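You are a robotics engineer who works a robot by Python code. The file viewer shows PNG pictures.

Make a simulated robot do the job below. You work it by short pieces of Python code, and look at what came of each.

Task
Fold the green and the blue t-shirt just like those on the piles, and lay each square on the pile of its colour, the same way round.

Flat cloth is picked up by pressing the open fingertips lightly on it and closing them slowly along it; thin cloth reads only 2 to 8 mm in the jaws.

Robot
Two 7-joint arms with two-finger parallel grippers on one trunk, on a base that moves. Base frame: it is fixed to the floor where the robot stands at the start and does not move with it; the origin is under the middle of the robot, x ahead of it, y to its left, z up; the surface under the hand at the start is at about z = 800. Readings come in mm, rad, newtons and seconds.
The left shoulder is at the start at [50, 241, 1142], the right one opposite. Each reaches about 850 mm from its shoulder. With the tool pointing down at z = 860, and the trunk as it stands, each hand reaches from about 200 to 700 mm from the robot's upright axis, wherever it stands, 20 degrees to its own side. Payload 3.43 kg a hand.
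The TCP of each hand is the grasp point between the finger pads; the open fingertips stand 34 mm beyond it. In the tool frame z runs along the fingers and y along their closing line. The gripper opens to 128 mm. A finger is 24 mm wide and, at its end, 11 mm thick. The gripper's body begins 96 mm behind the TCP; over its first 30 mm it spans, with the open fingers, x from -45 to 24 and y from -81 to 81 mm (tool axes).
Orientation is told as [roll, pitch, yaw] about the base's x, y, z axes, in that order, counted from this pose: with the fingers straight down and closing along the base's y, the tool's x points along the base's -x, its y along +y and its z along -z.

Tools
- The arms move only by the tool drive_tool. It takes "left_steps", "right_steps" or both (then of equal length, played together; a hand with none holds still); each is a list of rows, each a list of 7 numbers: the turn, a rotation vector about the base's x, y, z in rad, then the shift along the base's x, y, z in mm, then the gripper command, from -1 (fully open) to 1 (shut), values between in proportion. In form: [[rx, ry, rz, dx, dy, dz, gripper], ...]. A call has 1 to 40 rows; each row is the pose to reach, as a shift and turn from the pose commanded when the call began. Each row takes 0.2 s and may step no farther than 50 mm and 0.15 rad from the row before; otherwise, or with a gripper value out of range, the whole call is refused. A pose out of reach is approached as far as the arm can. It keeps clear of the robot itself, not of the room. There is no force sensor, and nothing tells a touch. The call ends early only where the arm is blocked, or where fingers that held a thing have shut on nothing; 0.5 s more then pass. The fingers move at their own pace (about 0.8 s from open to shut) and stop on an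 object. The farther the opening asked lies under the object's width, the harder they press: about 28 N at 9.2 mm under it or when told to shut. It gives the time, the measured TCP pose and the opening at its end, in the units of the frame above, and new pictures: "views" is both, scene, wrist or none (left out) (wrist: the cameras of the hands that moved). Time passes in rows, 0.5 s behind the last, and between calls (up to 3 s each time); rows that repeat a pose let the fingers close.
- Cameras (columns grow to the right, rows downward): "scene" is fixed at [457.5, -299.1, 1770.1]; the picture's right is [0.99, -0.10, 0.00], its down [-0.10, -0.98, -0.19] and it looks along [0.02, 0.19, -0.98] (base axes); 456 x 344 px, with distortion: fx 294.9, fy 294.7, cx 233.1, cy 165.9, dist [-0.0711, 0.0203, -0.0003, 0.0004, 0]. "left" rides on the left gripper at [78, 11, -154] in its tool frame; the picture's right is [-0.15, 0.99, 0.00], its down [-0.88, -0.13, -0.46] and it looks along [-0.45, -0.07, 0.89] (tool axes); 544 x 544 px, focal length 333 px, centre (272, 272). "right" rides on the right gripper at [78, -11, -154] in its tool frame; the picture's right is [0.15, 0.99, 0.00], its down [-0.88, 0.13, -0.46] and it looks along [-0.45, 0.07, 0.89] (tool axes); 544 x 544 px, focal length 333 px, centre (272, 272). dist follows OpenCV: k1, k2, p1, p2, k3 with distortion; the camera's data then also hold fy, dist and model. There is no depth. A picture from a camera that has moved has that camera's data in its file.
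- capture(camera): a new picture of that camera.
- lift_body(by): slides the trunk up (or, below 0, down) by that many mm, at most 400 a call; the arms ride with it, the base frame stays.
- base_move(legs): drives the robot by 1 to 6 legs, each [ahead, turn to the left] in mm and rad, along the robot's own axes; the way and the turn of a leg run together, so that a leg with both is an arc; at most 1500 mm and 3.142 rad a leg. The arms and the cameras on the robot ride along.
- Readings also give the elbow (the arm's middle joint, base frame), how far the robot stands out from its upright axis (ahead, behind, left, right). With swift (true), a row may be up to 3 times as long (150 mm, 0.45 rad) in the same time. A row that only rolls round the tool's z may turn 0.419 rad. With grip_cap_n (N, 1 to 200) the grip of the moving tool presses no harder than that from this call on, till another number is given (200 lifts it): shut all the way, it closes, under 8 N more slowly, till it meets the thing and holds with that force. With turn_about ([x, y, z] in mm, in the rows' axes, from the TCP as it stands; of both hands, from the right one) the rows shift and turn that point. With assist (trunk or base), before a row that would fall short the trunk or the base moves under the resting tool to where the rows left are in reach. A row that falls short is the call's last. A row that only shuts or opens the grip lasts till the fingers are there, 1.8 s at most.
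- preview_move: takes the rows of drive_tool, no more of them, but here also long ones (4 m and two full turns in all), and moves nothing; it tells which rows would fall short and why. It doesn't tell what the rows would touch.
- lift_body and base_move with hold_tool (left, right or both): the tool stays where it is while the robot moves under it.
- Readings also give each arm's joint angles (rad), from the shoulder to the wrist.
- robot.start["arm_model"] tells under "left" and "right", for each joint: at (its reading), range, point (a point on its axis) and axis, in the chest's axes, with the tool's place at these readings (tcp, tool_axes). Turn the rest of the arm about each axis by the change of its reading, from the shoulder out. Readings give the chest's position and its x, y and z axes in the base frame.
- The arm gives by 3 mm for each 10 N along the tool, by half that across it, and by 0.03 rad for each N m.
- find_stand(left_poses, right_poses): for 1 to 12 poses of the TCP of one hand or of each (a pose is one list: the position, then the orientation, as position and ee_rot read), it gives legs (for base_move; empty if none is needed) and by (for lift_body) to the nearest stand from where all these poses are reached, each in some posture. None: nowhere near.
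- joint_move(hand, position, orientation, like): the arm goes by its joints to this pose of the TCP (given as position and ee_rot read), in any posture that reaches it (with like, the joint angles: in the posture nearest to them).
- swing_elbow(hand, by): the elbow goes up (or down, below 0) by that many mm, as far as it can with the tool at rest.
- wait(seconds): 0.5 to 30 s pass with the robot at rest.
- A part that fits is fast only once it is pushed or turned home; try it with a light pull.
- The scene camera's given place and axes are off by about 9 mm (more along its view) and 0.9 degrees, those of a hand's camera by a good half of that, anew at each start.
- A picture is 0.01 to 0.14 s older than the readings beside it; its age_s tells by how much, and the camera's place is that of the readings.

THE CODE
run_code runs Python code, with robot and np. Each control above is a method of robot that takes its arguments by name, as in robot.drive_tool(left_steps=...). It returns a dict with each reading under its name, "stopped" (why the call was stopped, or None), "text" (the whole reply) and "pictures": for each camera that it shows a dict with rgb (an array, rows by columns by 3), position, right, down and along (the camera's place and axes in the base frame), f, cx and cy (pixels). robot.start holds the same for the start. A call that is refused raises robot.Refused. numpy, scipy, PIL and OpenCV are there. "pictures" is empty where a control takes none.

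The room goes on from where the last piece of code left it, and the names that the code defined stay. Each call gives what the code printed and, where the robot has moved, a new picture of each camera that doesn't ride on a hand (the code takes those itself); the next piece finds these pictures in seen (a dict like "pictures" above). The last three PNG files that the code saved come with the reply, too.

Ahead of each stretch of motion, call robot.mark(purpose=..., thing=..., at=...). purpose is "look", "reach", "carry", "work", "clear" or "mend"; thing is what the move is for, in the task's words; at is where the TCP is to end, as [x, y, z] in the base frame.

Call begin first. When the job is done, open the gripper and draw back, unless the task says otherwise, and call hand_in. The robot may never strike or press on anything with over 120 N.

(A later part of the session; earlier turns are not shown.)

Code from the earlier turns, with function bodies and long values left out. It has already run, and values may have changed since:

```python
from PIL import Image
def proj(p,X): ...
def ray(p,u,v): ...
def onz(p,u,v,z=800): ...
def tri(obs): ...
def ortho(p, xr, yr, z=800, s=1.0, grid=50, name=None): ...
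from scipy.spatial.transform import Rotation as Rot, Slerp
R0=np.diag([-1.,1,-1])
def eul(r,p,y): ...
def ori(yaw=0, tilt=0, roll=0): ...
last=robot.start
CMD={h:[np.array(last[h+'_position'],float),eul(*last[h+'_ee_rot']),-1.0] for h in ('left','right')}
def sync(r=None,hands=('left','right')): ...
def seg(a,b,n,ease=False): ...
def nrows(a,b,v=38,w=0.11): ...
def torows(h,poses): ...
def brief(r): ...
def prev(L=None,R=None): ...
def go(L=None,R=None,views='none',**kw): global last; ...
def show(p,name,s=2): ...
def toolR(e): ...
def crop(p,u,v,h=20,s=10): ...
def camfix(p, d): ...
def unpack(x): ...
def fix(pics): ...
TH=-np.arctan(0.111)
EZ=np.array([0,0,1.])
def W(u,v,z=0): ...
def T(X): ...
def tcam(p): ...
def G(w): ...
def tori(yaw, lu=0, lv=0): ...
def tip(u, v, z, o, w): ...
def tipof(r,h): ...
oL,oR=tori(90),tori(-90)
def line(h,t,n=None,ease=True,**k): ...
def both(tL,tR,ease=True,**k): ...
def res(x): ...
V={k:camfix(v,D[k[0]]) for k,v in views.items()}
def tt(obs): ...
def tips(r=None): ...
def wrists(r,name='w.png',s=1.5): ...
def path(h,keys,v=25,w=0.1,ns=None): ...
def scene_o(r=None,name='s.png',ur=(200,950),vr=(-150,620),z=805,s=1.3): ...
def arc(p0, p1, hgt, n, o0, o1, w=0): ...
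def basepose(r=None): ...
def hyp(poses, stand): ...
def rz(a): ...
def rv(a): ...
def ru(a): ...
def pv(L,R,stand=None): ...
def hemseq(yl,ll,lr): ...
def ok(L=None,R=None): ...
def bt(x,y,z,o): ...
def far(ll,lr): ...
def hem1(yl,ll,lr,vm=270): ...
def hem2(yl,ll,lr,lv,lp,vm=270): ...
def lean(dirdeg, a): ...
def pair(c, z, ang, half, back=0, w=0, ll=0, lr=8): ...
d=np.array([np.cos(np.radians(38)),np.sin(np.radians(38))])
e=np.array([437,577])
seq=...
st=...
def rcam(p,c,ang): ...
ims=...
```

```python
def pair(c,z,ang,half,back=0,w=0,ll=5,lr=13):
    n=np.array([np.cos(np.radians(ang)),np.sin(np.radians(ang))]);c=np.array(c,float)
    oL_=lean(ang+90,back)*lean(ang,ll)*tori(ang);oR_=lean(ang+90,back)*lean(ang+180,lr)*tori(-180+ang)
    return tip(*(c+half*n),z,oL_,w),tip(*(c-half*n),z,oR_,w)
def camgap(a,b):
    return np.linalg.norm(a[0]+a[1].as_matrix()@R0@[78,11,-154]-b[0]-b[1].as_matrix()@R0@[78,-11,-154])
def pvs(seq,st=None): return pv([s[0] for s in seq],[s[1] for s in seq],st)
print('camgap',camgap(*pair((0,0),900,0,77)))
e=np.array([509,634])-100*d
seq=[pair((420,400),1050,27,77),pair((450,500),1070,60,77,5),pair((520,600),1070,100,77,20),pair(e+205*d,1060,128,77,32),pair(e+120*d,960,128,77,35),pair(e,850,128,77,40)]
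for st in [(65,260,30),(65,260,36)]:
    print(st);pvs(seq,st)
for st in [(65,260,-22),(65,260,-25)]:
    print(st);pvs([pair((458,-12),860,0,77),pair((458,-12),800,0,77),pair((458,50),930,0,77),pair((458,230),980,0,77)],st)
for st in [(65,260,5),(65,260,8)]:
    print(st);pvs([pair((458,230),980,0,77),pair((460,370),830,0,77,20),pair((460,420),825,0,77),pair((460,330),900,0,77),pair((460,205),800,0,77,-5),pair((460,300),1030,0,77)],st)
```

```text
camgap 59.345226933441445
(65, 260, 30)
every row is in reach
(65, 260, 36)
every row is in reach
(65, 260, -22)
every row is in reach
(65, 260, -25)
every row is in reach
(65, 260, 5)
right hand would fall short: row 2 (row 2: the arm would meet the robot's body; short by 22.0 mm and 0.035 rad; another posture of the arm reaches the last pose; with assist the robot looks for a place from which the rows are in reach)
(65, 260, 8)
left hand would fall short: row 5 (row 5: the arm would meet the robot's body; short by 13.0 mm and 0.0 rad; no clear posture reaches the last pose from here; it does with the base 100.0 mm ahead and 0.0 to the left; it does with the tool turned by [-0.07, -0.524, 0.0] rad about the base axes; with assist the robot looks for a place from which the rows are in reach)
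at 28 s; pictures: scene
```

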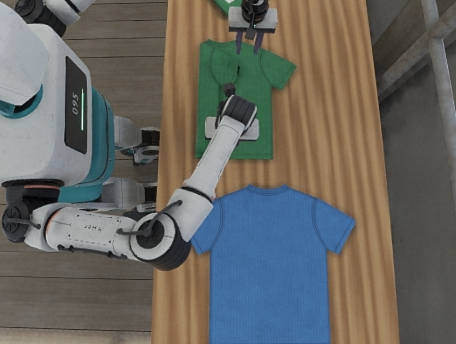

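```python
def stand_now(r=None):
    b,h=basepose(r);t=T(b[:2]);return np.array([t[0],t[1],np.degrees(h-TH)])
def legs_to(st,th1):
    s=stand_now();t1=np.radians(th1);t2=np.radians(st[2]);m=(t1+t2)/2
    a,c=np.linalg.solve(np.array([[np.cos(t1),np.cos(m)],[np.sin(t1),np.sin(m)]]),np.array(st[:2])-s[:2])
    dl=t2-t1;b=c*(dl/2)/np.sin(dl/2)
    return [[0,float(t1-np.radians(s[2]))],[float(a),0],[float(b),float(dl)]]
def bmove(legs,**k):
    global last
    r=robot.base_move(legs=legs,**k);last=r;brief(r);print('stand',stand_now().round(1))
    if r['stopped']: print(r['text'])
    sync(r);return r
legs=legs_to((65,260,-22),-88);print(legs)
robot.mark(purpose='reach',thing='green t-shirt, far sleeve and hem corner',at=list(tip(693,301,800,oL,32)[0]))
r=bmove(legs);tips();scene_o(r);
```

```text
[[0, -1.64743720549328], [-372.3513421825309, 0], [145.16355215678954, 1.1519173063162573]]
t 36.8 stopped None
  left [710.4, 195.9, 933.9] [ 3.1  0.  55.6] w 44.0 q [1.693, 0.553, -1.703, 1.14, -1.422, 1.602, -1.105] el [559.0, 442.0, 1172.0]
  right [478.5, -24.8, 934.0] [  -8.     0.1 -124.2] w 36.0 q [1.897, 0.283, -1.965, 1.431, -1.077, 1.391, -0.449] el [246.0, -181.0, 1231.0]
  base [92.9, 254.1, -0.488] chest [92.3, 251.4, 1141.4] [-313.0, 88.0]
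stand [ 64.3 262.8 -21.6]
left tip [682.8 273.9 899.9] cmd [682.8 273.9 899.9] w 44.0
right tip [474.2  30.4 900.3] cmd [474.2  30.4 900.3] w 36.0
at 37 s; pictures: scene, s.png
```

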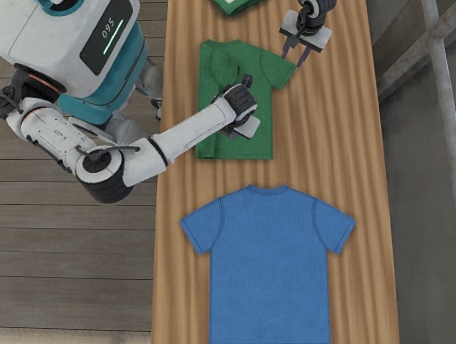

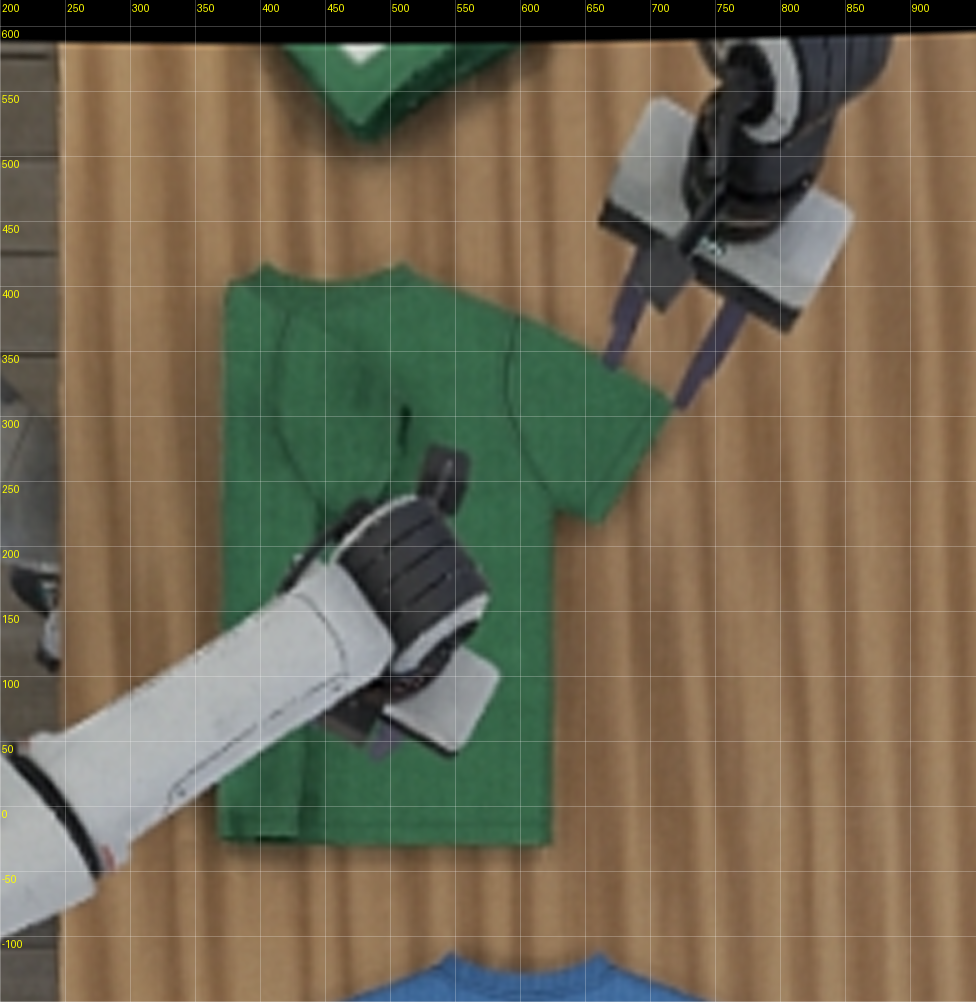

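```python
def cap(cams=('left','right')):
    return fix({c:robot.capture(camera=c)['pictures'][c] for c in cams})
def side(ims,name):
    I=Image.new('RGB',(sum(i.size[0] for i in ims),max(i.size[1] for i in ims)));x=0
    for i in ims: I.paste(i,(x,0));x+=i.size[0]
    I.save(name)
C5=cap()
a,_=ortho(tcam(C5['left']),(480,780),(130,450),z=804,s=2.4)
b,_=ortho(tcam(C5['right']),(340,660),(-120,200),z=804,s=2.4)
side([a,b],'o.png')
```

```text
at 37 s; pictures: o.png
```

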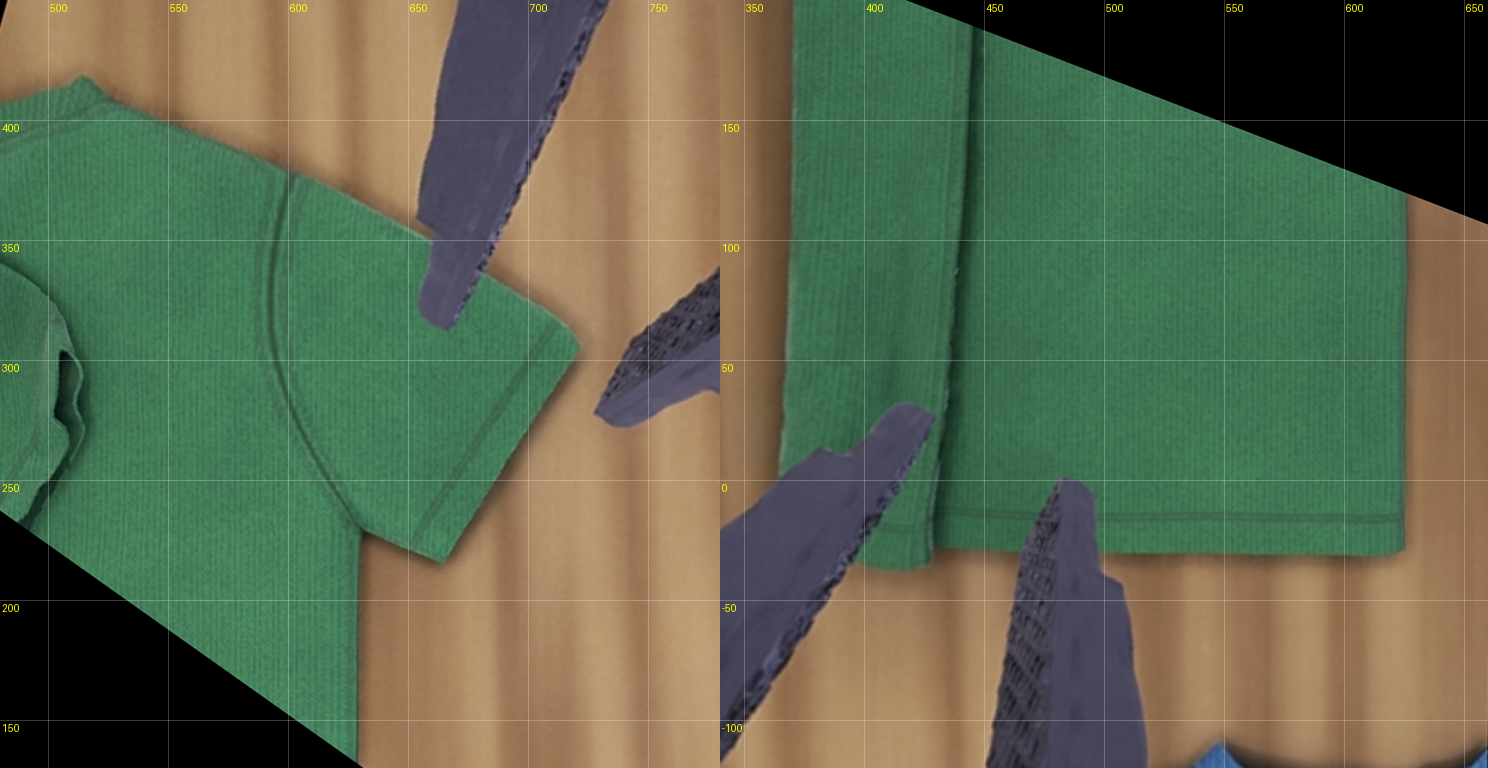

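```python
def descend(h,p,o,w,zs=(835,815,806,801,799.7),n=None):
    hov=tip(p[0],p[1],zs[0]+20,o,w)
    return seg(CMD[h],hov,n or nrows(CMD[h],hov),True)+[tip(p[0],p[1],z,o,w) for z in zs]
def pinch(p,o,w,inward,z=799.7,n=7,end=4):
    # close from w; the TCP shifts along 'inward' so that the inner finger stays
    out=[]
    for wi in list(np.linspace(w,end,n+1)[1:]):
        q=np.array(p[:2],float)+np.array(inward)*(w-wi)/2; out.append(tip(q[0],q[1],z,o,wi))
    out[-1][2]=1.0
    return out+[out[-1]]
L=descend('left',(694,303),oL,32,n=5);R=descend('right',(606,-15),oR,28,n=5)
r=go(L,R,views='wrist');tips();wrists(r,'w0.png')
robot.mark(purpose='work',thing='green t-shirt, pinch the far side',at=list(L[-1][0]))
r=go(pinch((694,303),oL,32,(-1,0)),pinch((606,-15),oR,28,(-1,0),z=799.4),views='wrist');tips();wrists(r)
```

```text
t 39.5 stopped None
  left [723.7, 224.6, 836.9] [-0.2 -0.1 83.9] w 30.8 q [1.539, 0.644, -1.752, 1.204, -1.525, 1.375, -0.628] el [559.0, 469.0, 1130.0]
  right [600.6, -81.1, 835.9] [  0.2  -0.1 -96.5] w 28.0 q [1.573, -0.017, -1.955, 0.67, -1.265, 1.335, -1.295] el [308.0, -109.0, 1135.0]
  base [93.0, 254.1, -0.486] chest [91.9, 251.8, 1141.4] [-313.0, 88.0]
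left tip [694.6 303.1 802.9] cmd [694.  303.  799.7] w 30.8
right tip [606.  -14.4 801.9] cmd [606.  -15.  799.7] w 28.0
t 41.3 stopped None
  left [710.9, 226.0, 836.8] [-0.2  0.3 83.7] w 0.0 q [1.543, 0.677, -1.752, 1.283, -1.534, 1.367, -0.586] el [558.0, 479.0, 1131.0]
  right [590.0, -80.0, 835.9] [  0.4  -0.2 -96.4] w 4.4 q [1.597, 0.038, -1.962, 0.796, -1.279, 1.309, -1.234] el [301.0, -125.0, 1142.0]
  base [93.0, 254.1, -0.486] chest [91.9, 251.7, 1141.4] [-313.0, 88.0]
left tip [681.8 302.9 802.8] cmd [680.  303.  799.7] w 0.0
right tip [595.5 -14.5 801.9] cmd [594.  -15.  799.4] w 4.4
at 41 s; pictures: scene, w0.png, w.png
```

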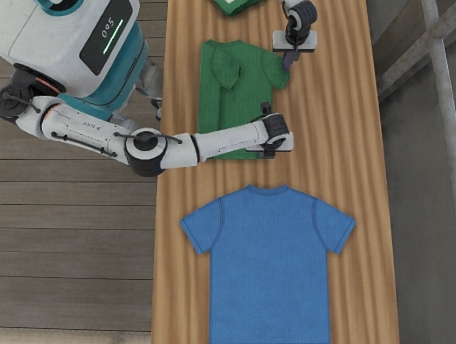

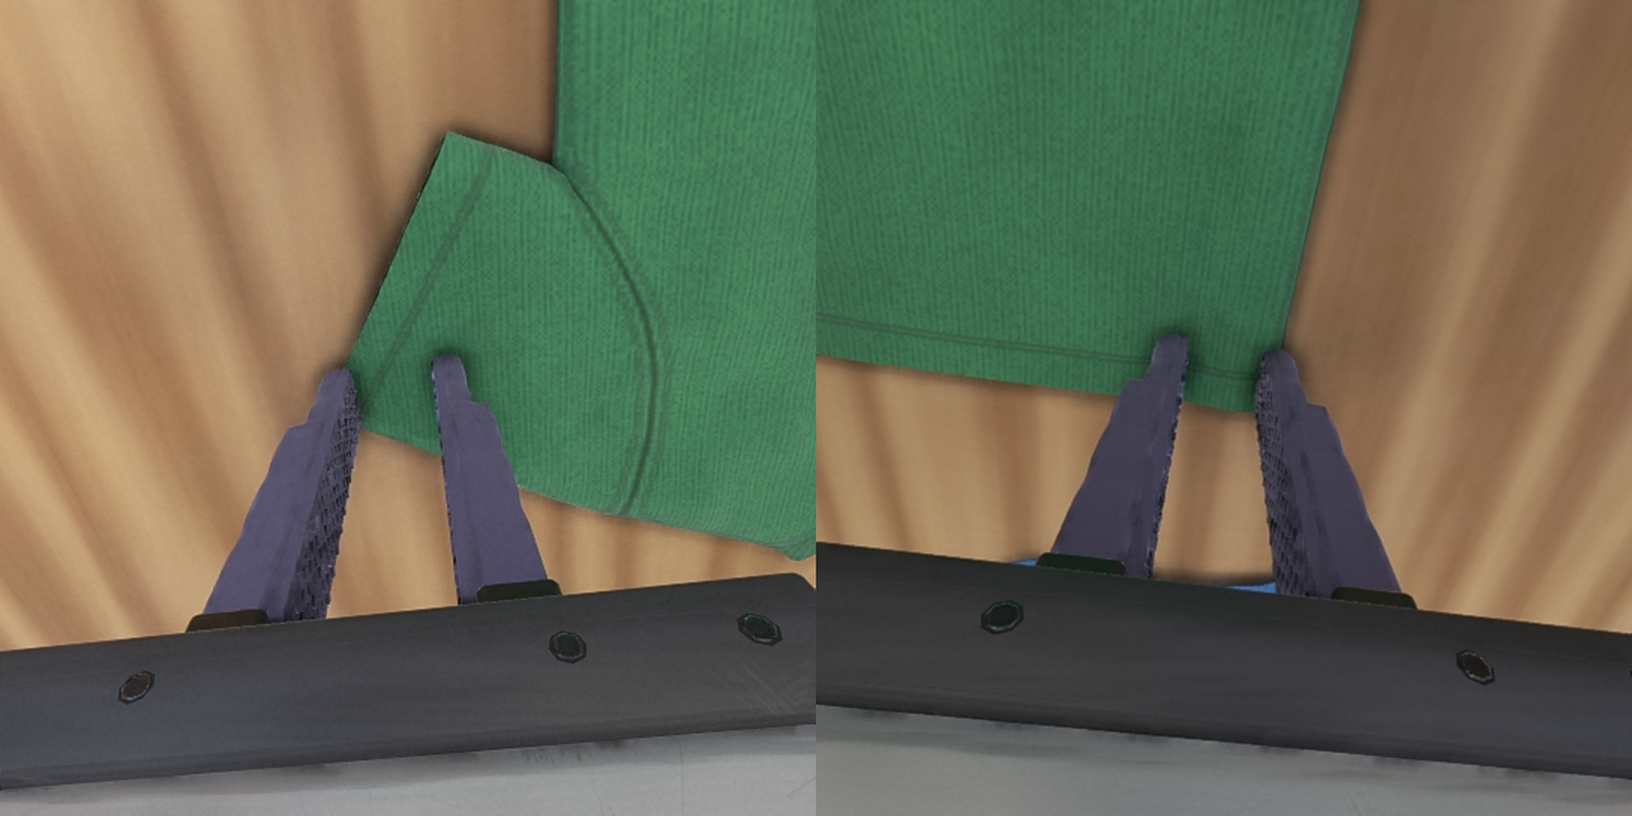

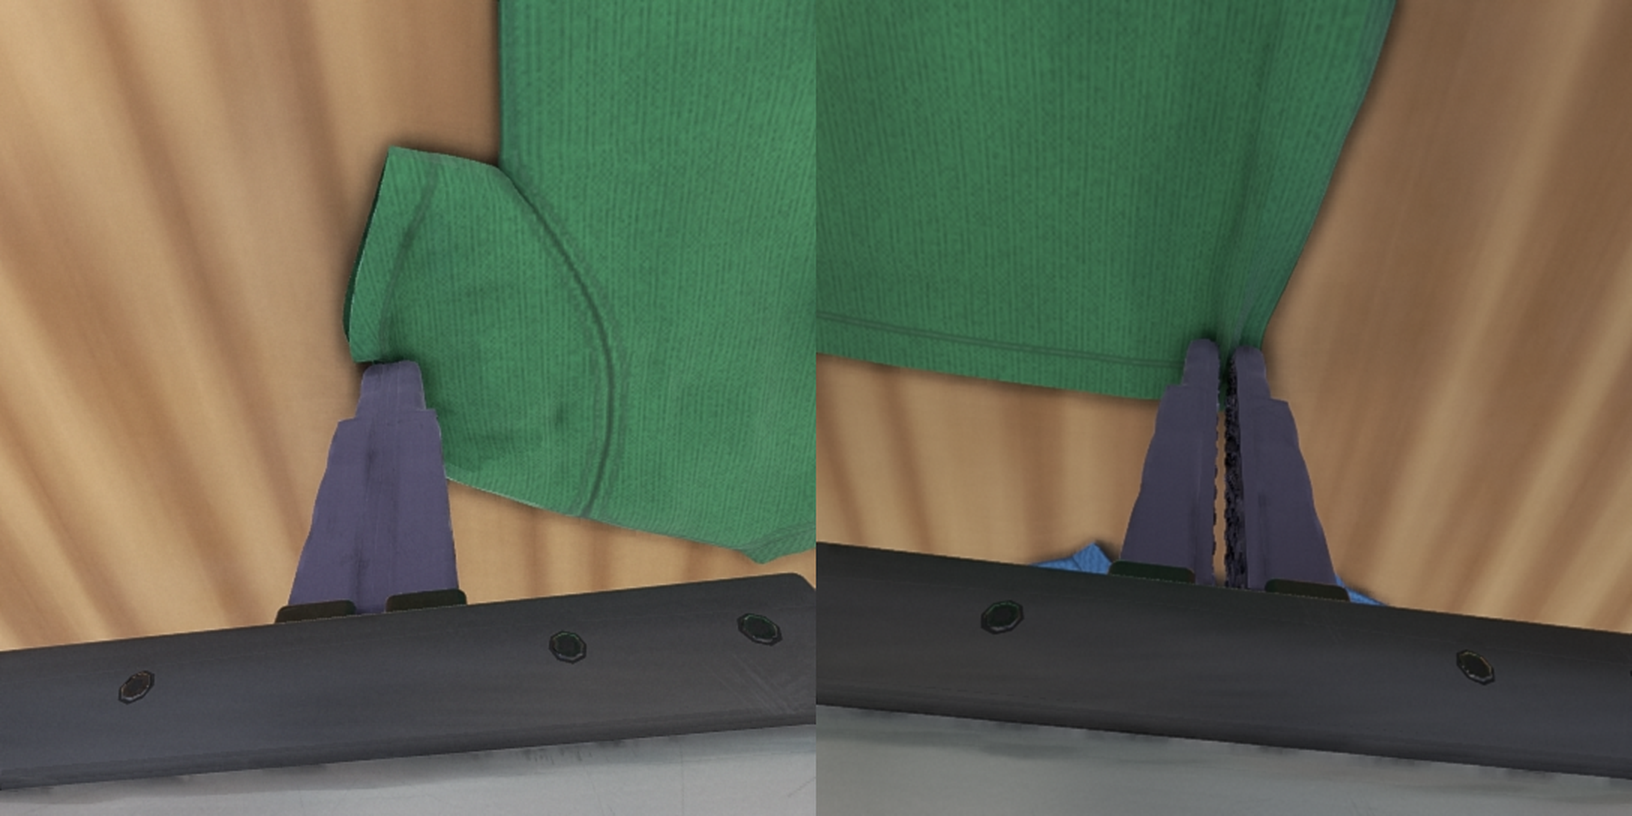

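```python
C6=cap(('left','scene'))
a=crop(C6['left'],262,240,70,6); b=crop(C6['scene'],285,62,28,15)
Image.fromarray(np.hstack([a,b])).save('z.png')
print(robot.capture(camera='left').get('left_grip_width'))
```

```text
None
at 41 s; pictures: z.png
```

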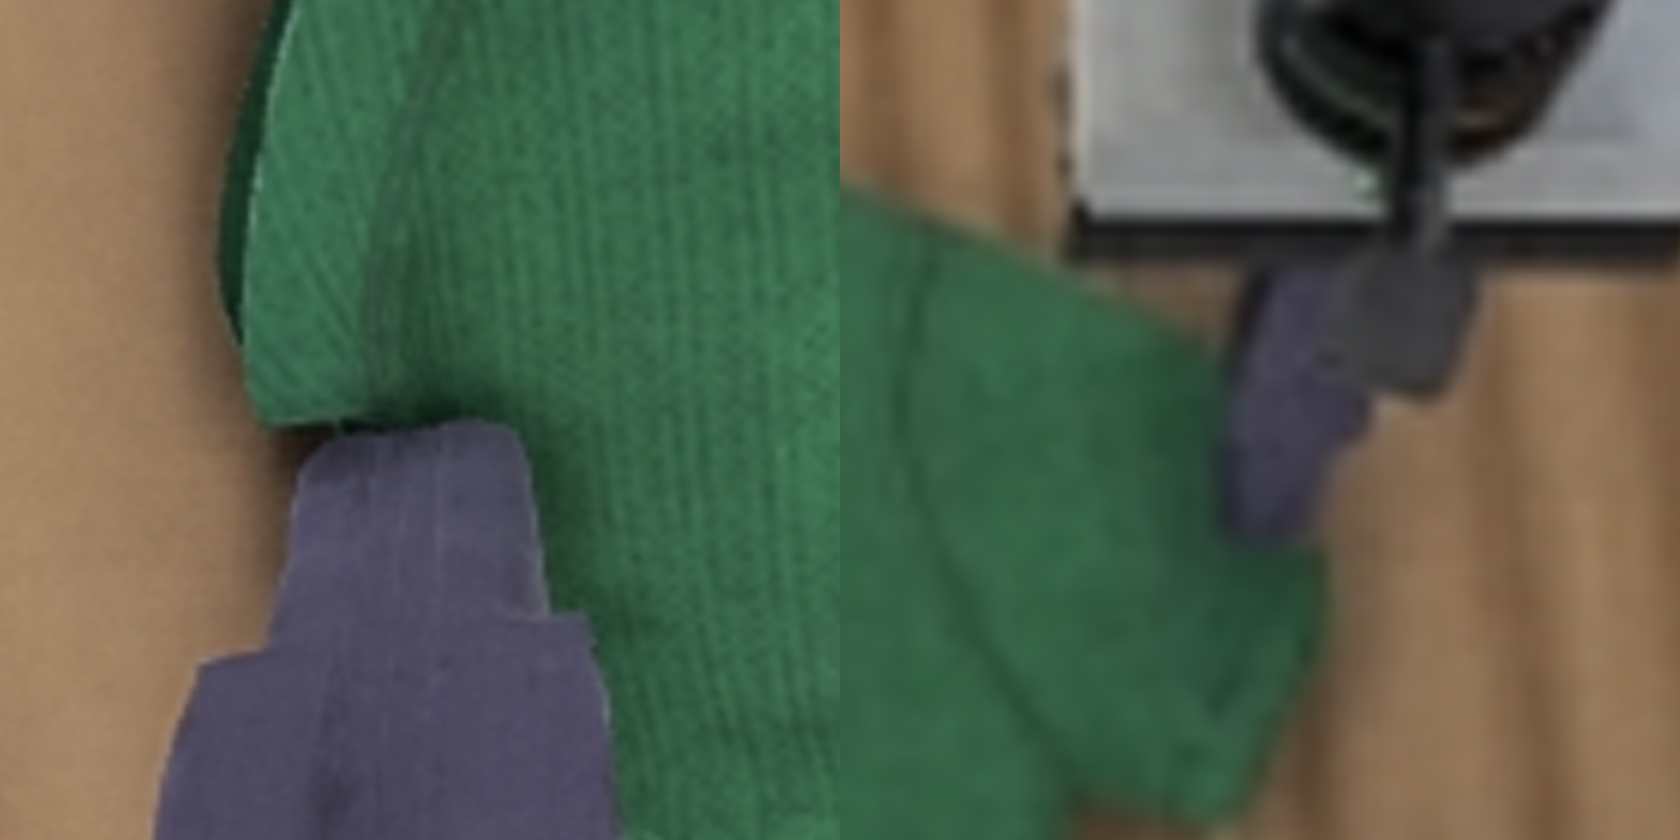

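```python
robot.mark(purpose='mend',thing='green t-shirt, far sleeve (pinch missed)',at=list(tip(678,303,828,oL,0)[0]))
r=go([tip(680,303,812,oL,0),tip(678,303,828,oL,0)],None,views='wrist');tips();wrists(r,s=2)
```

```text
t 42.6 stopped None
  left [707.2, 226.3, 861.5] [ 0.2  0.2 83.7] w 0.0 q [1.583, 0.689, -1.737, 1.312, -1.515, 1.421, -0.574] el [558.0, 483.0, 1141.0]
  right [590.2, -80.1, 835.9] [  0.3  -0.2 -96.4] w 4.4 q [1.597, 0.038, -1.962, 0.796, -1.278, 1.311, -1.234] el [301.0, -125.0, 1142.0]
  base [93.0, 254.1, -0.486] chest [92.4, 251.7, 1141.4] [-313.0, 88.0]
left tip [677.8 302.8 827.5] cmd [678. 303. 828.] w 0.0
right tip [595.6 -14.6 801.9] cmd [594.  -15.  799.4] w 4.4
at 43 s; pictures: scene, w.png
```

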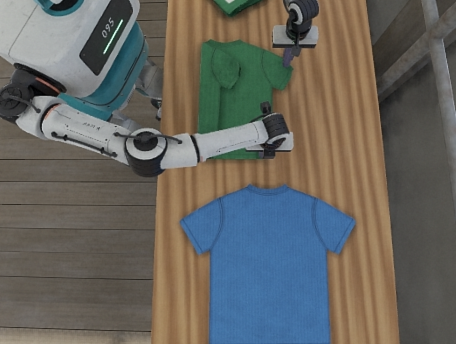

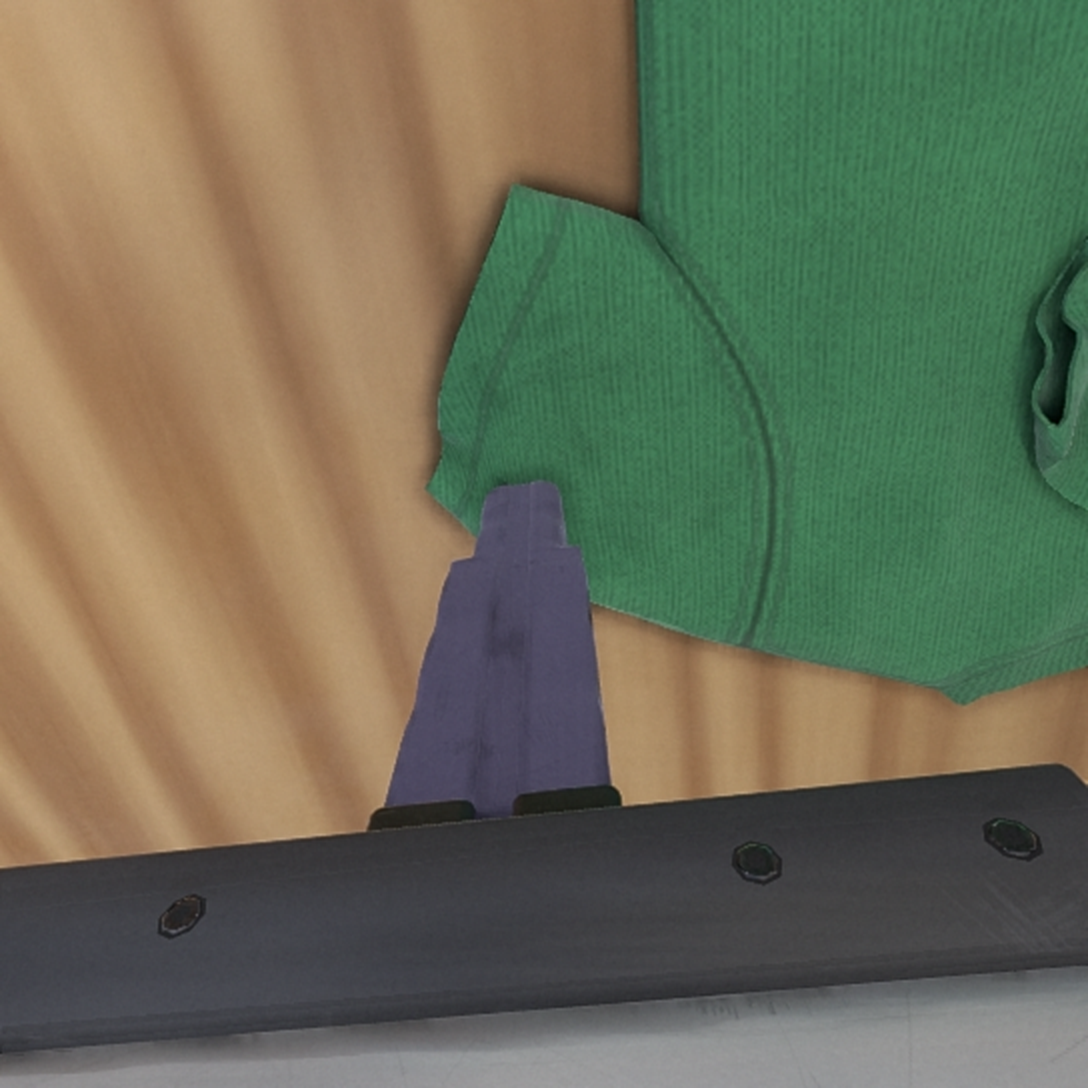

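```python
C7=fix(r['pictures'])
ortho(tcam(C7['left']),(480,780),(150,450),z=804,s=3,name='o.png');
```

```text
at 43 s; pictures: o.png
```

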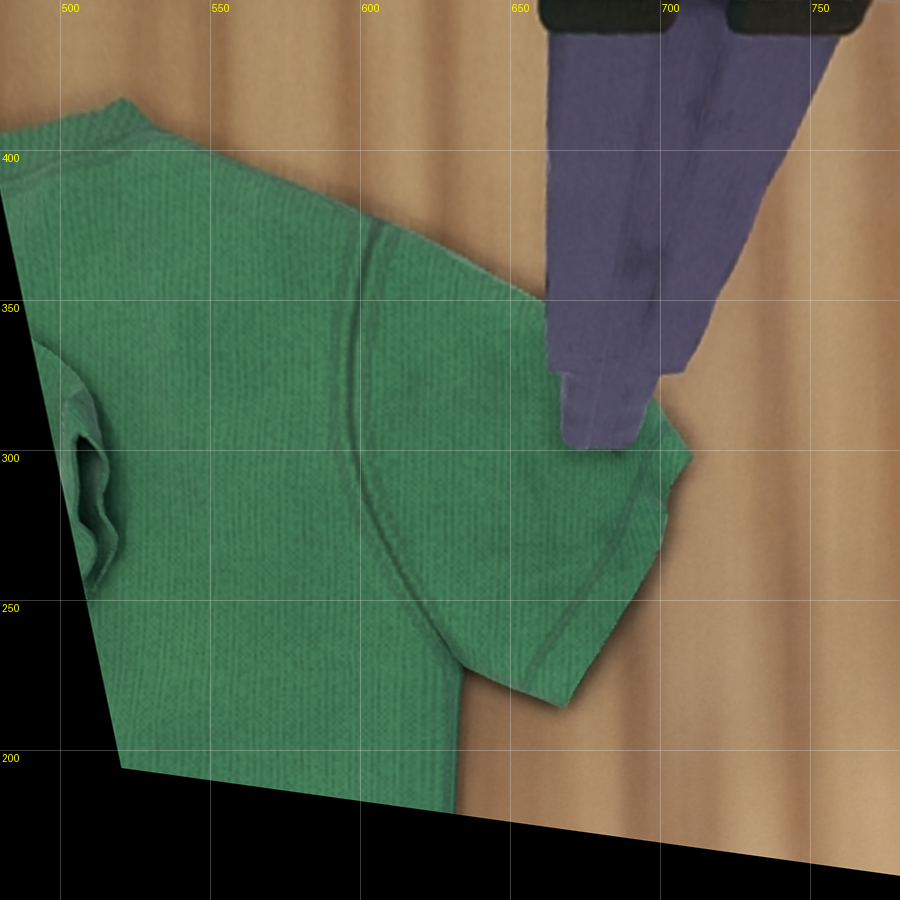

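```python
def pinch(p,o,w,inward,z=799.7,n=None,end=4,lag=1,hold=2):
    n=n or int((w-end)//3.3)
    ws=list(np.linspace(w,end,n+1)[1:]);out=[]
    wl=[w]*lag+ws+[end]*hold
    for i in range(n+hold):
        q=np.array(p[:2],float)+np.array(inward)*(w-wl[i])/2
        out.append(tip(q[0],q[1],z,o,ws[i] if i<n-1 else 0))
    return out
L=[tip(679,301,828,oL,22),tip(680,299,826,oL,44),tip(680,299,820,oL,44),tip(680,299,812,oL,44),tip(680,299,805,oL,44),tip(680,299,801,oL,44),tip(680,299,799.5,oL,44)]
r=go(L,None,views='wrist');tips();p0=r['pictures']['left']['rgb']
r=go(pinch((680,299),oL,44,(-1,0),z=799.5),None,views='wrist');tips()
Image.fromarray(np.hstack([p0,r['pictures']['left']['rgb']])).resize((1632,816),Image.LANCZOS).save('w.png')
```

```text
t 44.3 stopped None
  left [709.4, 222.1, 836.7] [ 0.1  0.3 83.7] w 44.0 q [1.536, 0.665, -1.744, 1.274, -1.536, 1.374, -0.583] el [559.0, 476.0, 1129.0]
  right [589.8, -80.0, 835.9] [  0.4  -0.3 -96.4] w 4.4 q [1.597, 0.038, -1.962, 0.796, -1.279, 1.309, -1.234] el [301.0, -125.0, 1142.0]
  base [93.0, 254.1, -0.486] chest [91.7, 251.9, 1141.5] [-313.0, 88.0]
left tip [680.5 298.8 802.7] cmd [680.  299.  799.5] w 44.0
right tip [595.3 -14.6 801.9] cmd [594.  -15.  799.4] w 4.4
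t 47.7 stopped None
  left [690.5, 223.1, 836.8] [-0.2  0.3 83.8] w 4.0 q [1.553, 0.7, -1.772, 1.381, -1.543, 1.354, -0.511] el [557.0, 486.0, 1135.0]
  right [589.9, -80.0, 835.9] [  0.4  -0.2 -96.4] w 4.4 q [1.593, 0.038, -1.963, 0.794, -1.279, 1.307, -1.236] el [301.0, -125.0, 1143.0]
  base [93.0, 254.1, -0.486] chest [92.0, 251.7, 1143.1] [-313.0, 88.0]
left tip [661.8 297.7 802.8] cmd [660.  299.  799.5] w 4.0
right tip [595.4 -14.6 801.9] cmd [594.  -15.  799.4] w 4.4
at 48 s; pictures: scene, w.png
```

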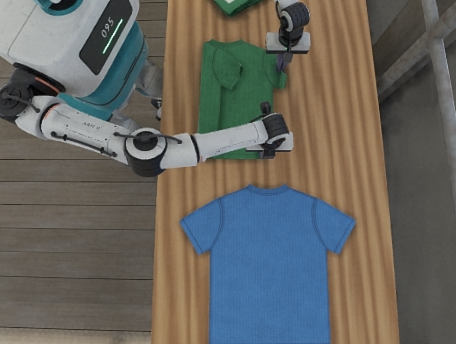

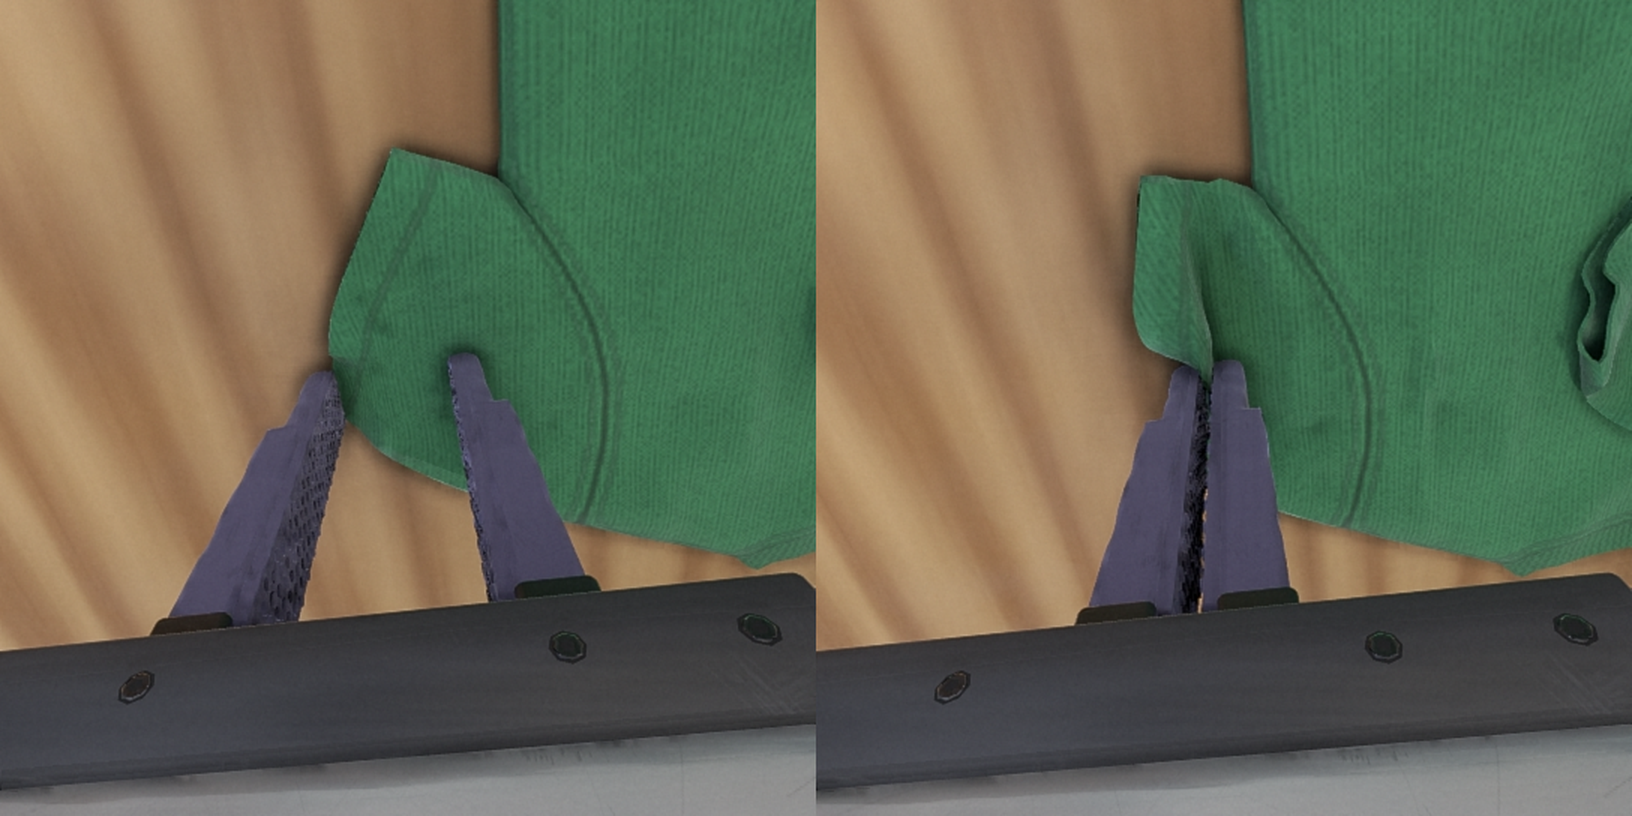

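```python
def mosaic(C,ur,vr,z=805,s=2.0,name='o.png',cams=('left','right','scene')):
    side([ortho(tcam(C[c]),ur,vr,z=z,s=s)[0] for c in cams if c in C],name)
C8=cap(('left','right','scene'))
mosaic(C8,(350,730),(-60,450),s=1.4)
```

```text
at 48 s; pictures: o.png
```

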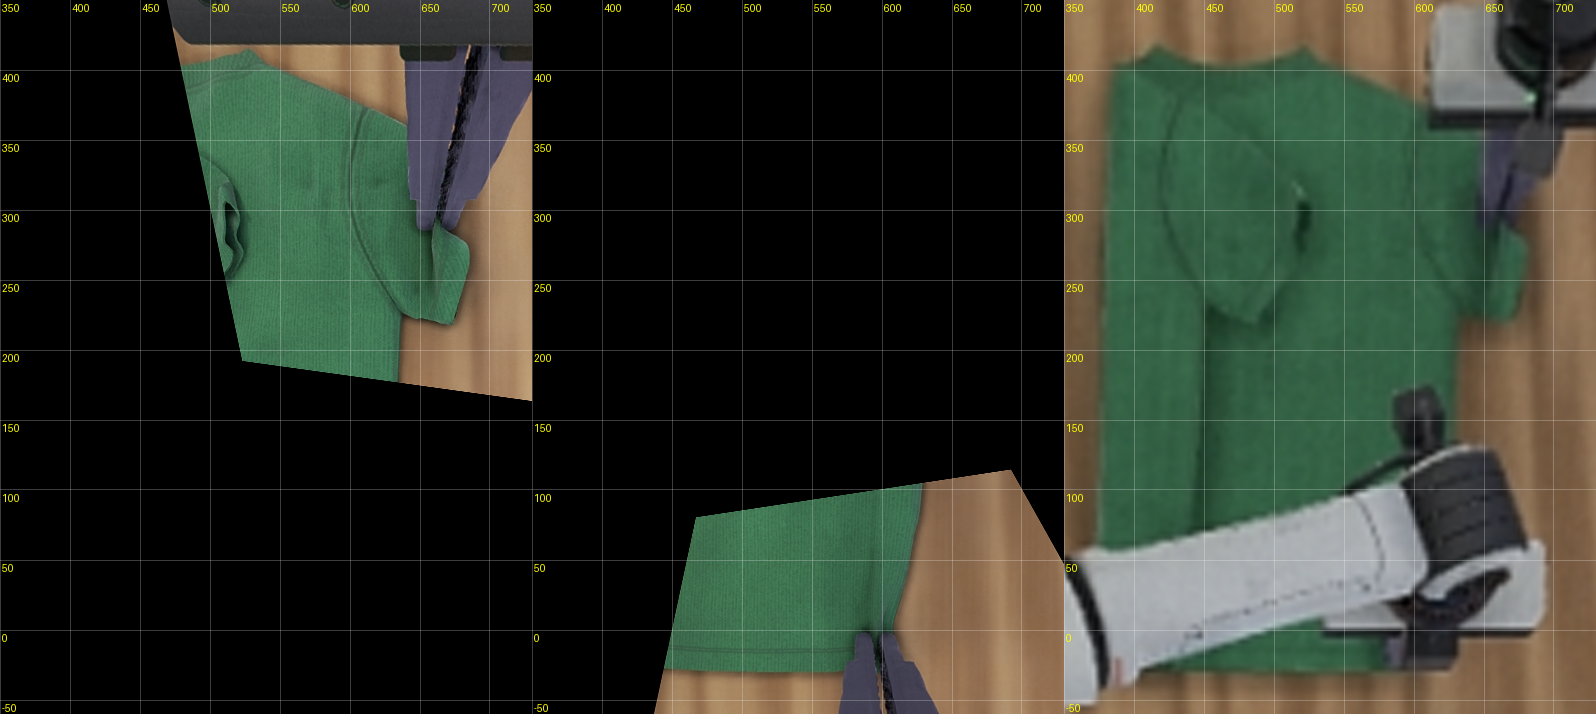

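```python
robot.mark(purpose='work',thing='green t-shirt, fold the far side over',at=list(tip(462,305,828,oL,0)[0]))
L=arc((660,299,801),(462,305,828),84,14,oL,tori(90,-28))
R=arc((594,-15,801),(506,-12,818),33,14,oR,tori(-90,-35))
L2=[tip(455,305,830,tori(90,-15),40),tip(455,305,826,tori(90,0),76),tip(350,305,824,oL,76)]
R2=[tip(500,-12,822,tori(-90,-20),30),tip(500,-12,816,tori(-90,0),60),tip(430,-12,814,oR,60)]
o,t=ok(L+L2,R+R2);print(t)
if o:
    r=go(L,R,views='both');tips();wrists(r);scene_o(r);
```

```text
left hand would fall short: row 14 (row 14: joint 4 at its end (1 is at the shoulder); short by 19.0 mm and 0.035 rad; another posture of the arm reaches the last pose; with assist the robot looks for a place from which the rows are in reach)
at 48 s; pictures: scene
```

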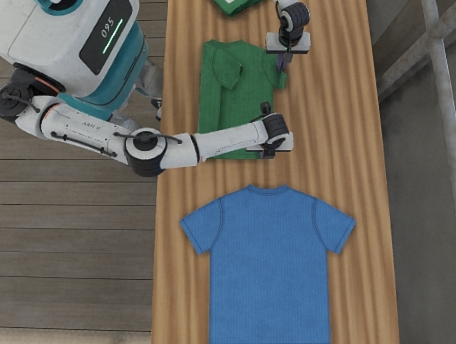

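```python
L=arc((660,299,801),(462,305,828),84,14,oL,tori(90,-22))
o,t=ok(L+L2,R+R2);print(t)
if o:
    r=go(L,R,views='both');tips();wrists(r);scene_o(r);
```

```text
every row is in reach
t 51.7 stopped None
  left [480.4, 254.1, 858.8] [-22.1  -0.1  83.6] w 3.6 q [1.644, 0.763, -1.93, 2.484, -2.112, 1.55, 0.583] el [554.0, 507.0, 1150.0]
  right [482.8, -65.4, 845.6] [ 34.7   0.1 -96.6] w 4.4 q [1.81, 0.586, -2.197, 2.066, -2.34, 0.855, -0.086] el [181.0, -248.0, 1191.0]
  base [93.0, 254.1, -0.486] chest [92.7, 251.5, 1139.3] [-313.0, 88.0]
left tip [462.2 305.6 827.3] cmd [462. 305. 828.] w 3.6
right tip [506.4 -11.8 817.7] cmd [506. -12. 818.] w 4.4
at 52 s; pictures: scene, w.png, s.png
```

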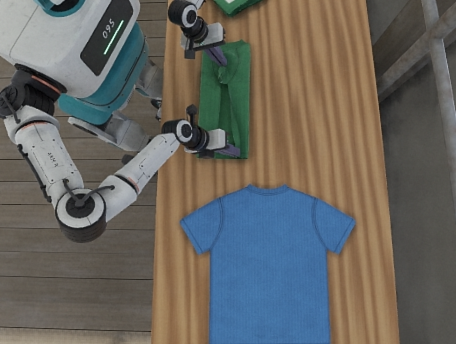

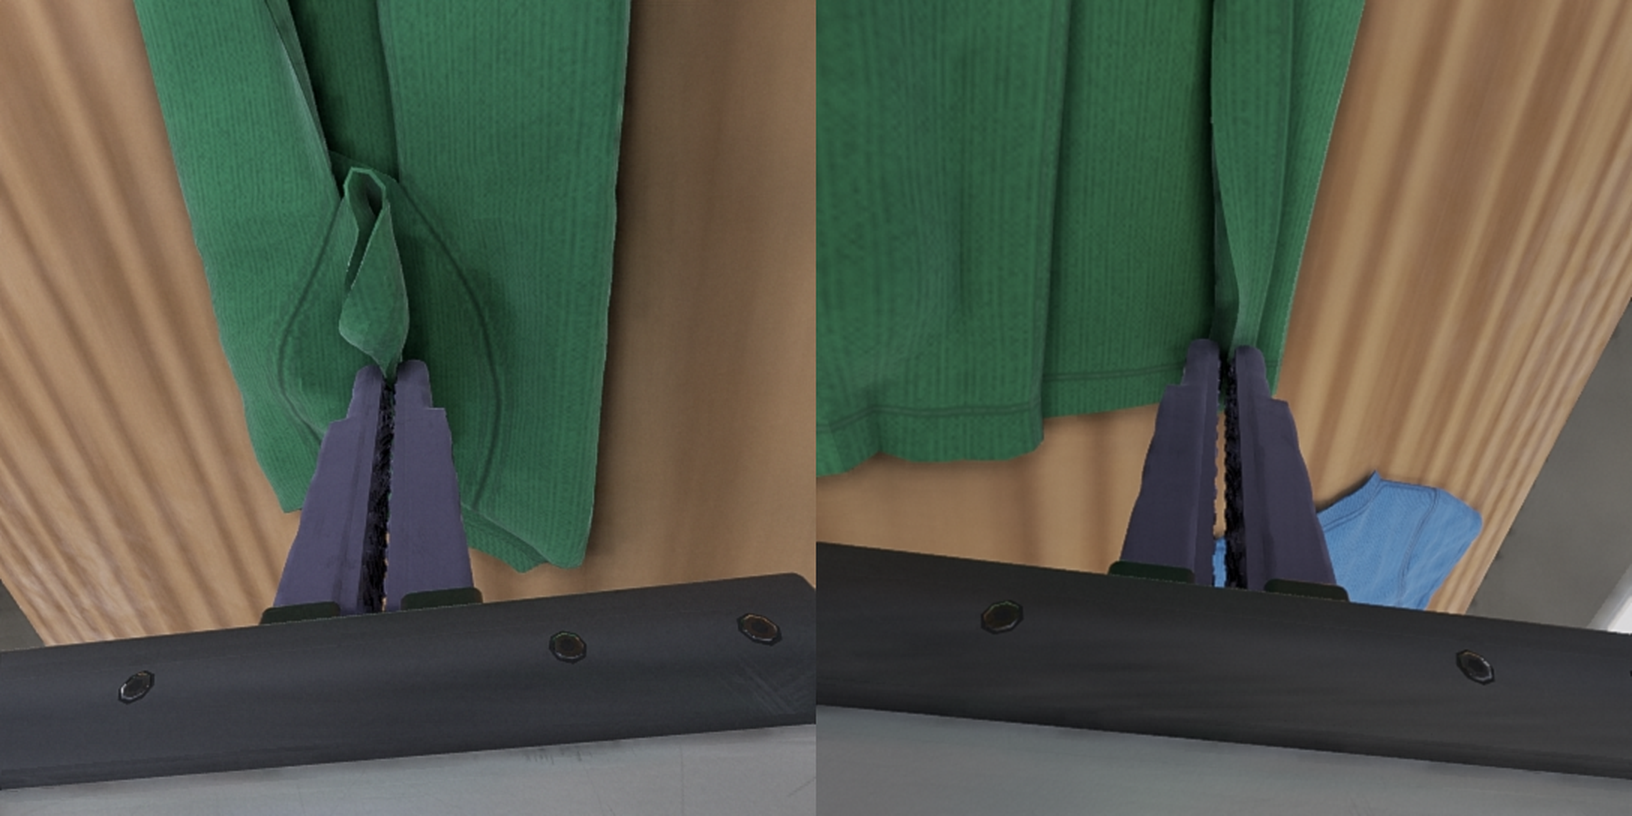

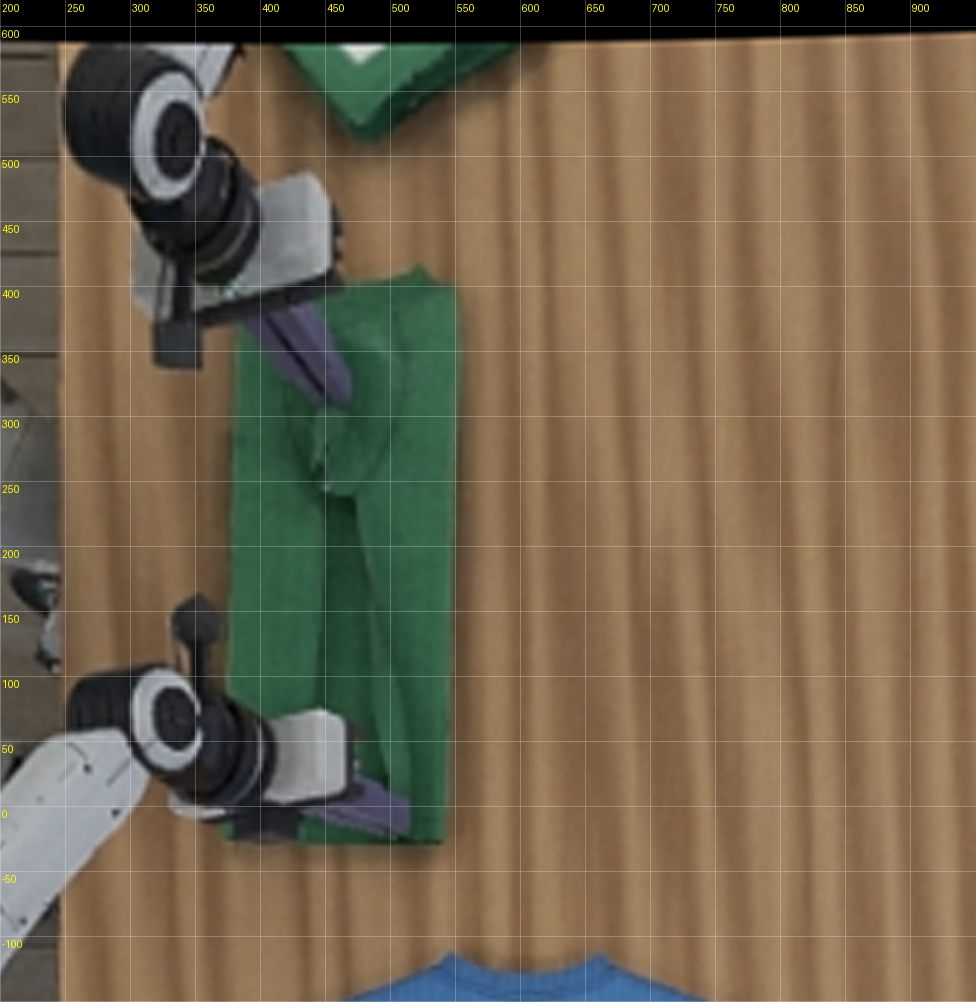

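```python
robot.mark(purpose='clear',thing='green t-shirt, far side',at=list(L2[1][0]))
L=path('left',[tip(460,305,831,tori(90,-14),36),tip(462,305,828,oL,76)],ns=[3,3])
R=path('right',[tip(504,-12,823,tori(-90,-18),28),tip(505,-12,819,oR,56)],ns=[3,3])
r=go(L,R,views='both');tips();wrists(r);
```

```text
t 53.5 stopped None
  left [493.6, 252.0, 862.1] [ 0.1  0.1 83.6] w 76.0 q [1.648, 0.89, -1.815, 2.204, -1.641, 1.391, 0.12] el [543.0, 544.0, 1153.0]
  right [501.0, -66.9, 853.2] [ -0.3  -0.1 -96.3] w 55.6 q [1.777, 0.305, -2.053, 1.422, -1.297, 1.203, -0.934] el [249.0, -191.0, 1194.0]
  base [93.0, 254.1, -0.486] chest [92.7, 251.5, 1141.3] [-313.0, 88.0]
left tip [462.7 304.8 828.1] cmd [462. 305. 828.] w 76.0
right tip [505.2 -11.3 819.2] cmd [505. -12. 819.] w 55.6
at 54 s; pictures: scene, w.png
```

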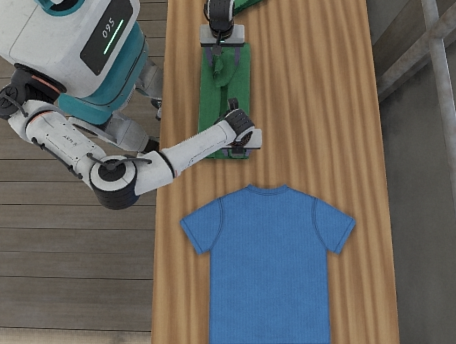

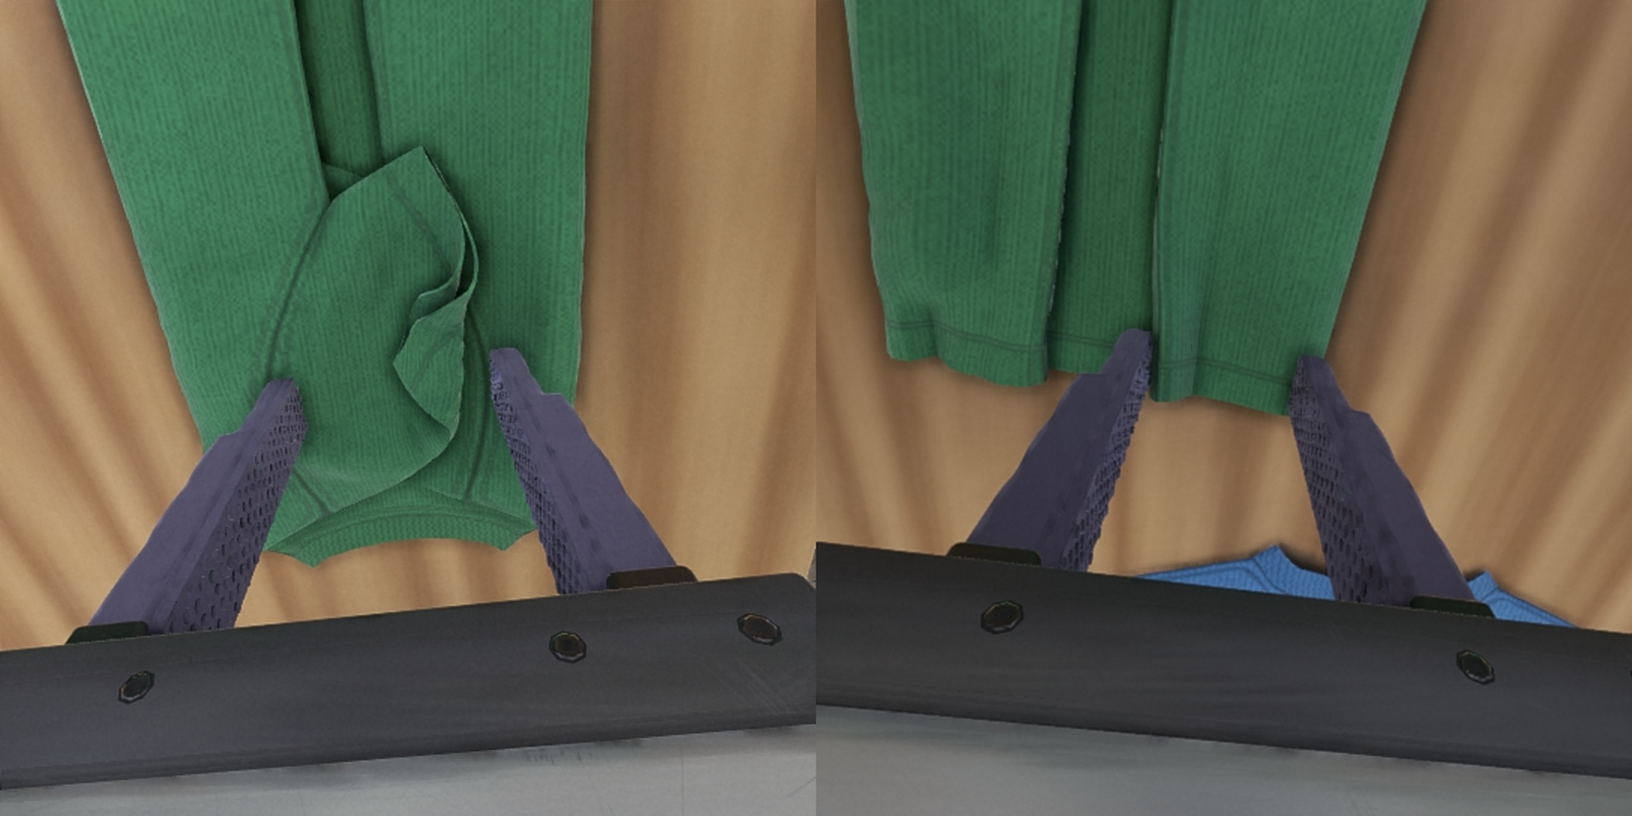

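```python
C9=fix(r['pictures'])
robot.mark(purpose='work',thing='green t-shirt, smooth the sleeve tip',at=list(tip(358,303,817,oL,76)[0]))
L=path('left',[tip(440,303,818,oL,76),tip(400,303,816,oL,76),tip(362,303,816,oL,76),tip(360,290,850,tori(82),70),tip(400,250,890,tori(65),60)],ns=[2,3,3,2,3])
R=path('right',[tip(500,-12,850,tori(-95),50),tip(400,-30,890,tori(-160,-8),40)],ns=[2,11])
o,t=ok(L,R);print(t)
if o:
    r=go(L,R,views='both');tips();wrists(r);scene_o(r);C10=fix(r['pictures'])
```

```text
every row is in reach
t 56.6 stopped None
  left [425.6, 204.6, 924.3] [ 0.3  0.2 58.6] w 60.0 q [1.735, 0.66, -1.667, 2.264, -1.463, 1.489, -0.037] el [556.0, 475.0, 1182.0]
  right [390.1, -73.1, 924.0] [   2.6    7.6 -166.2] w 40.8 q [2.14, 0.648, -2.178, 2.073, -1.386, 1.07, 0.55] el [139.0, -243.0, 1271.0]
  base [93.0, 254.1, -0.486] chest [92.7, 251.6, 1142.0] [-313.0, 88.0]
left tip [400.2 250.3 890.3] cmd [400. 250. 890.] w 60.0
right tip [400.5 -29.5 890.3] cmd [400. -30. 890.] w 40.8
at 57 s; pictures: scene, w.png, s.png
```

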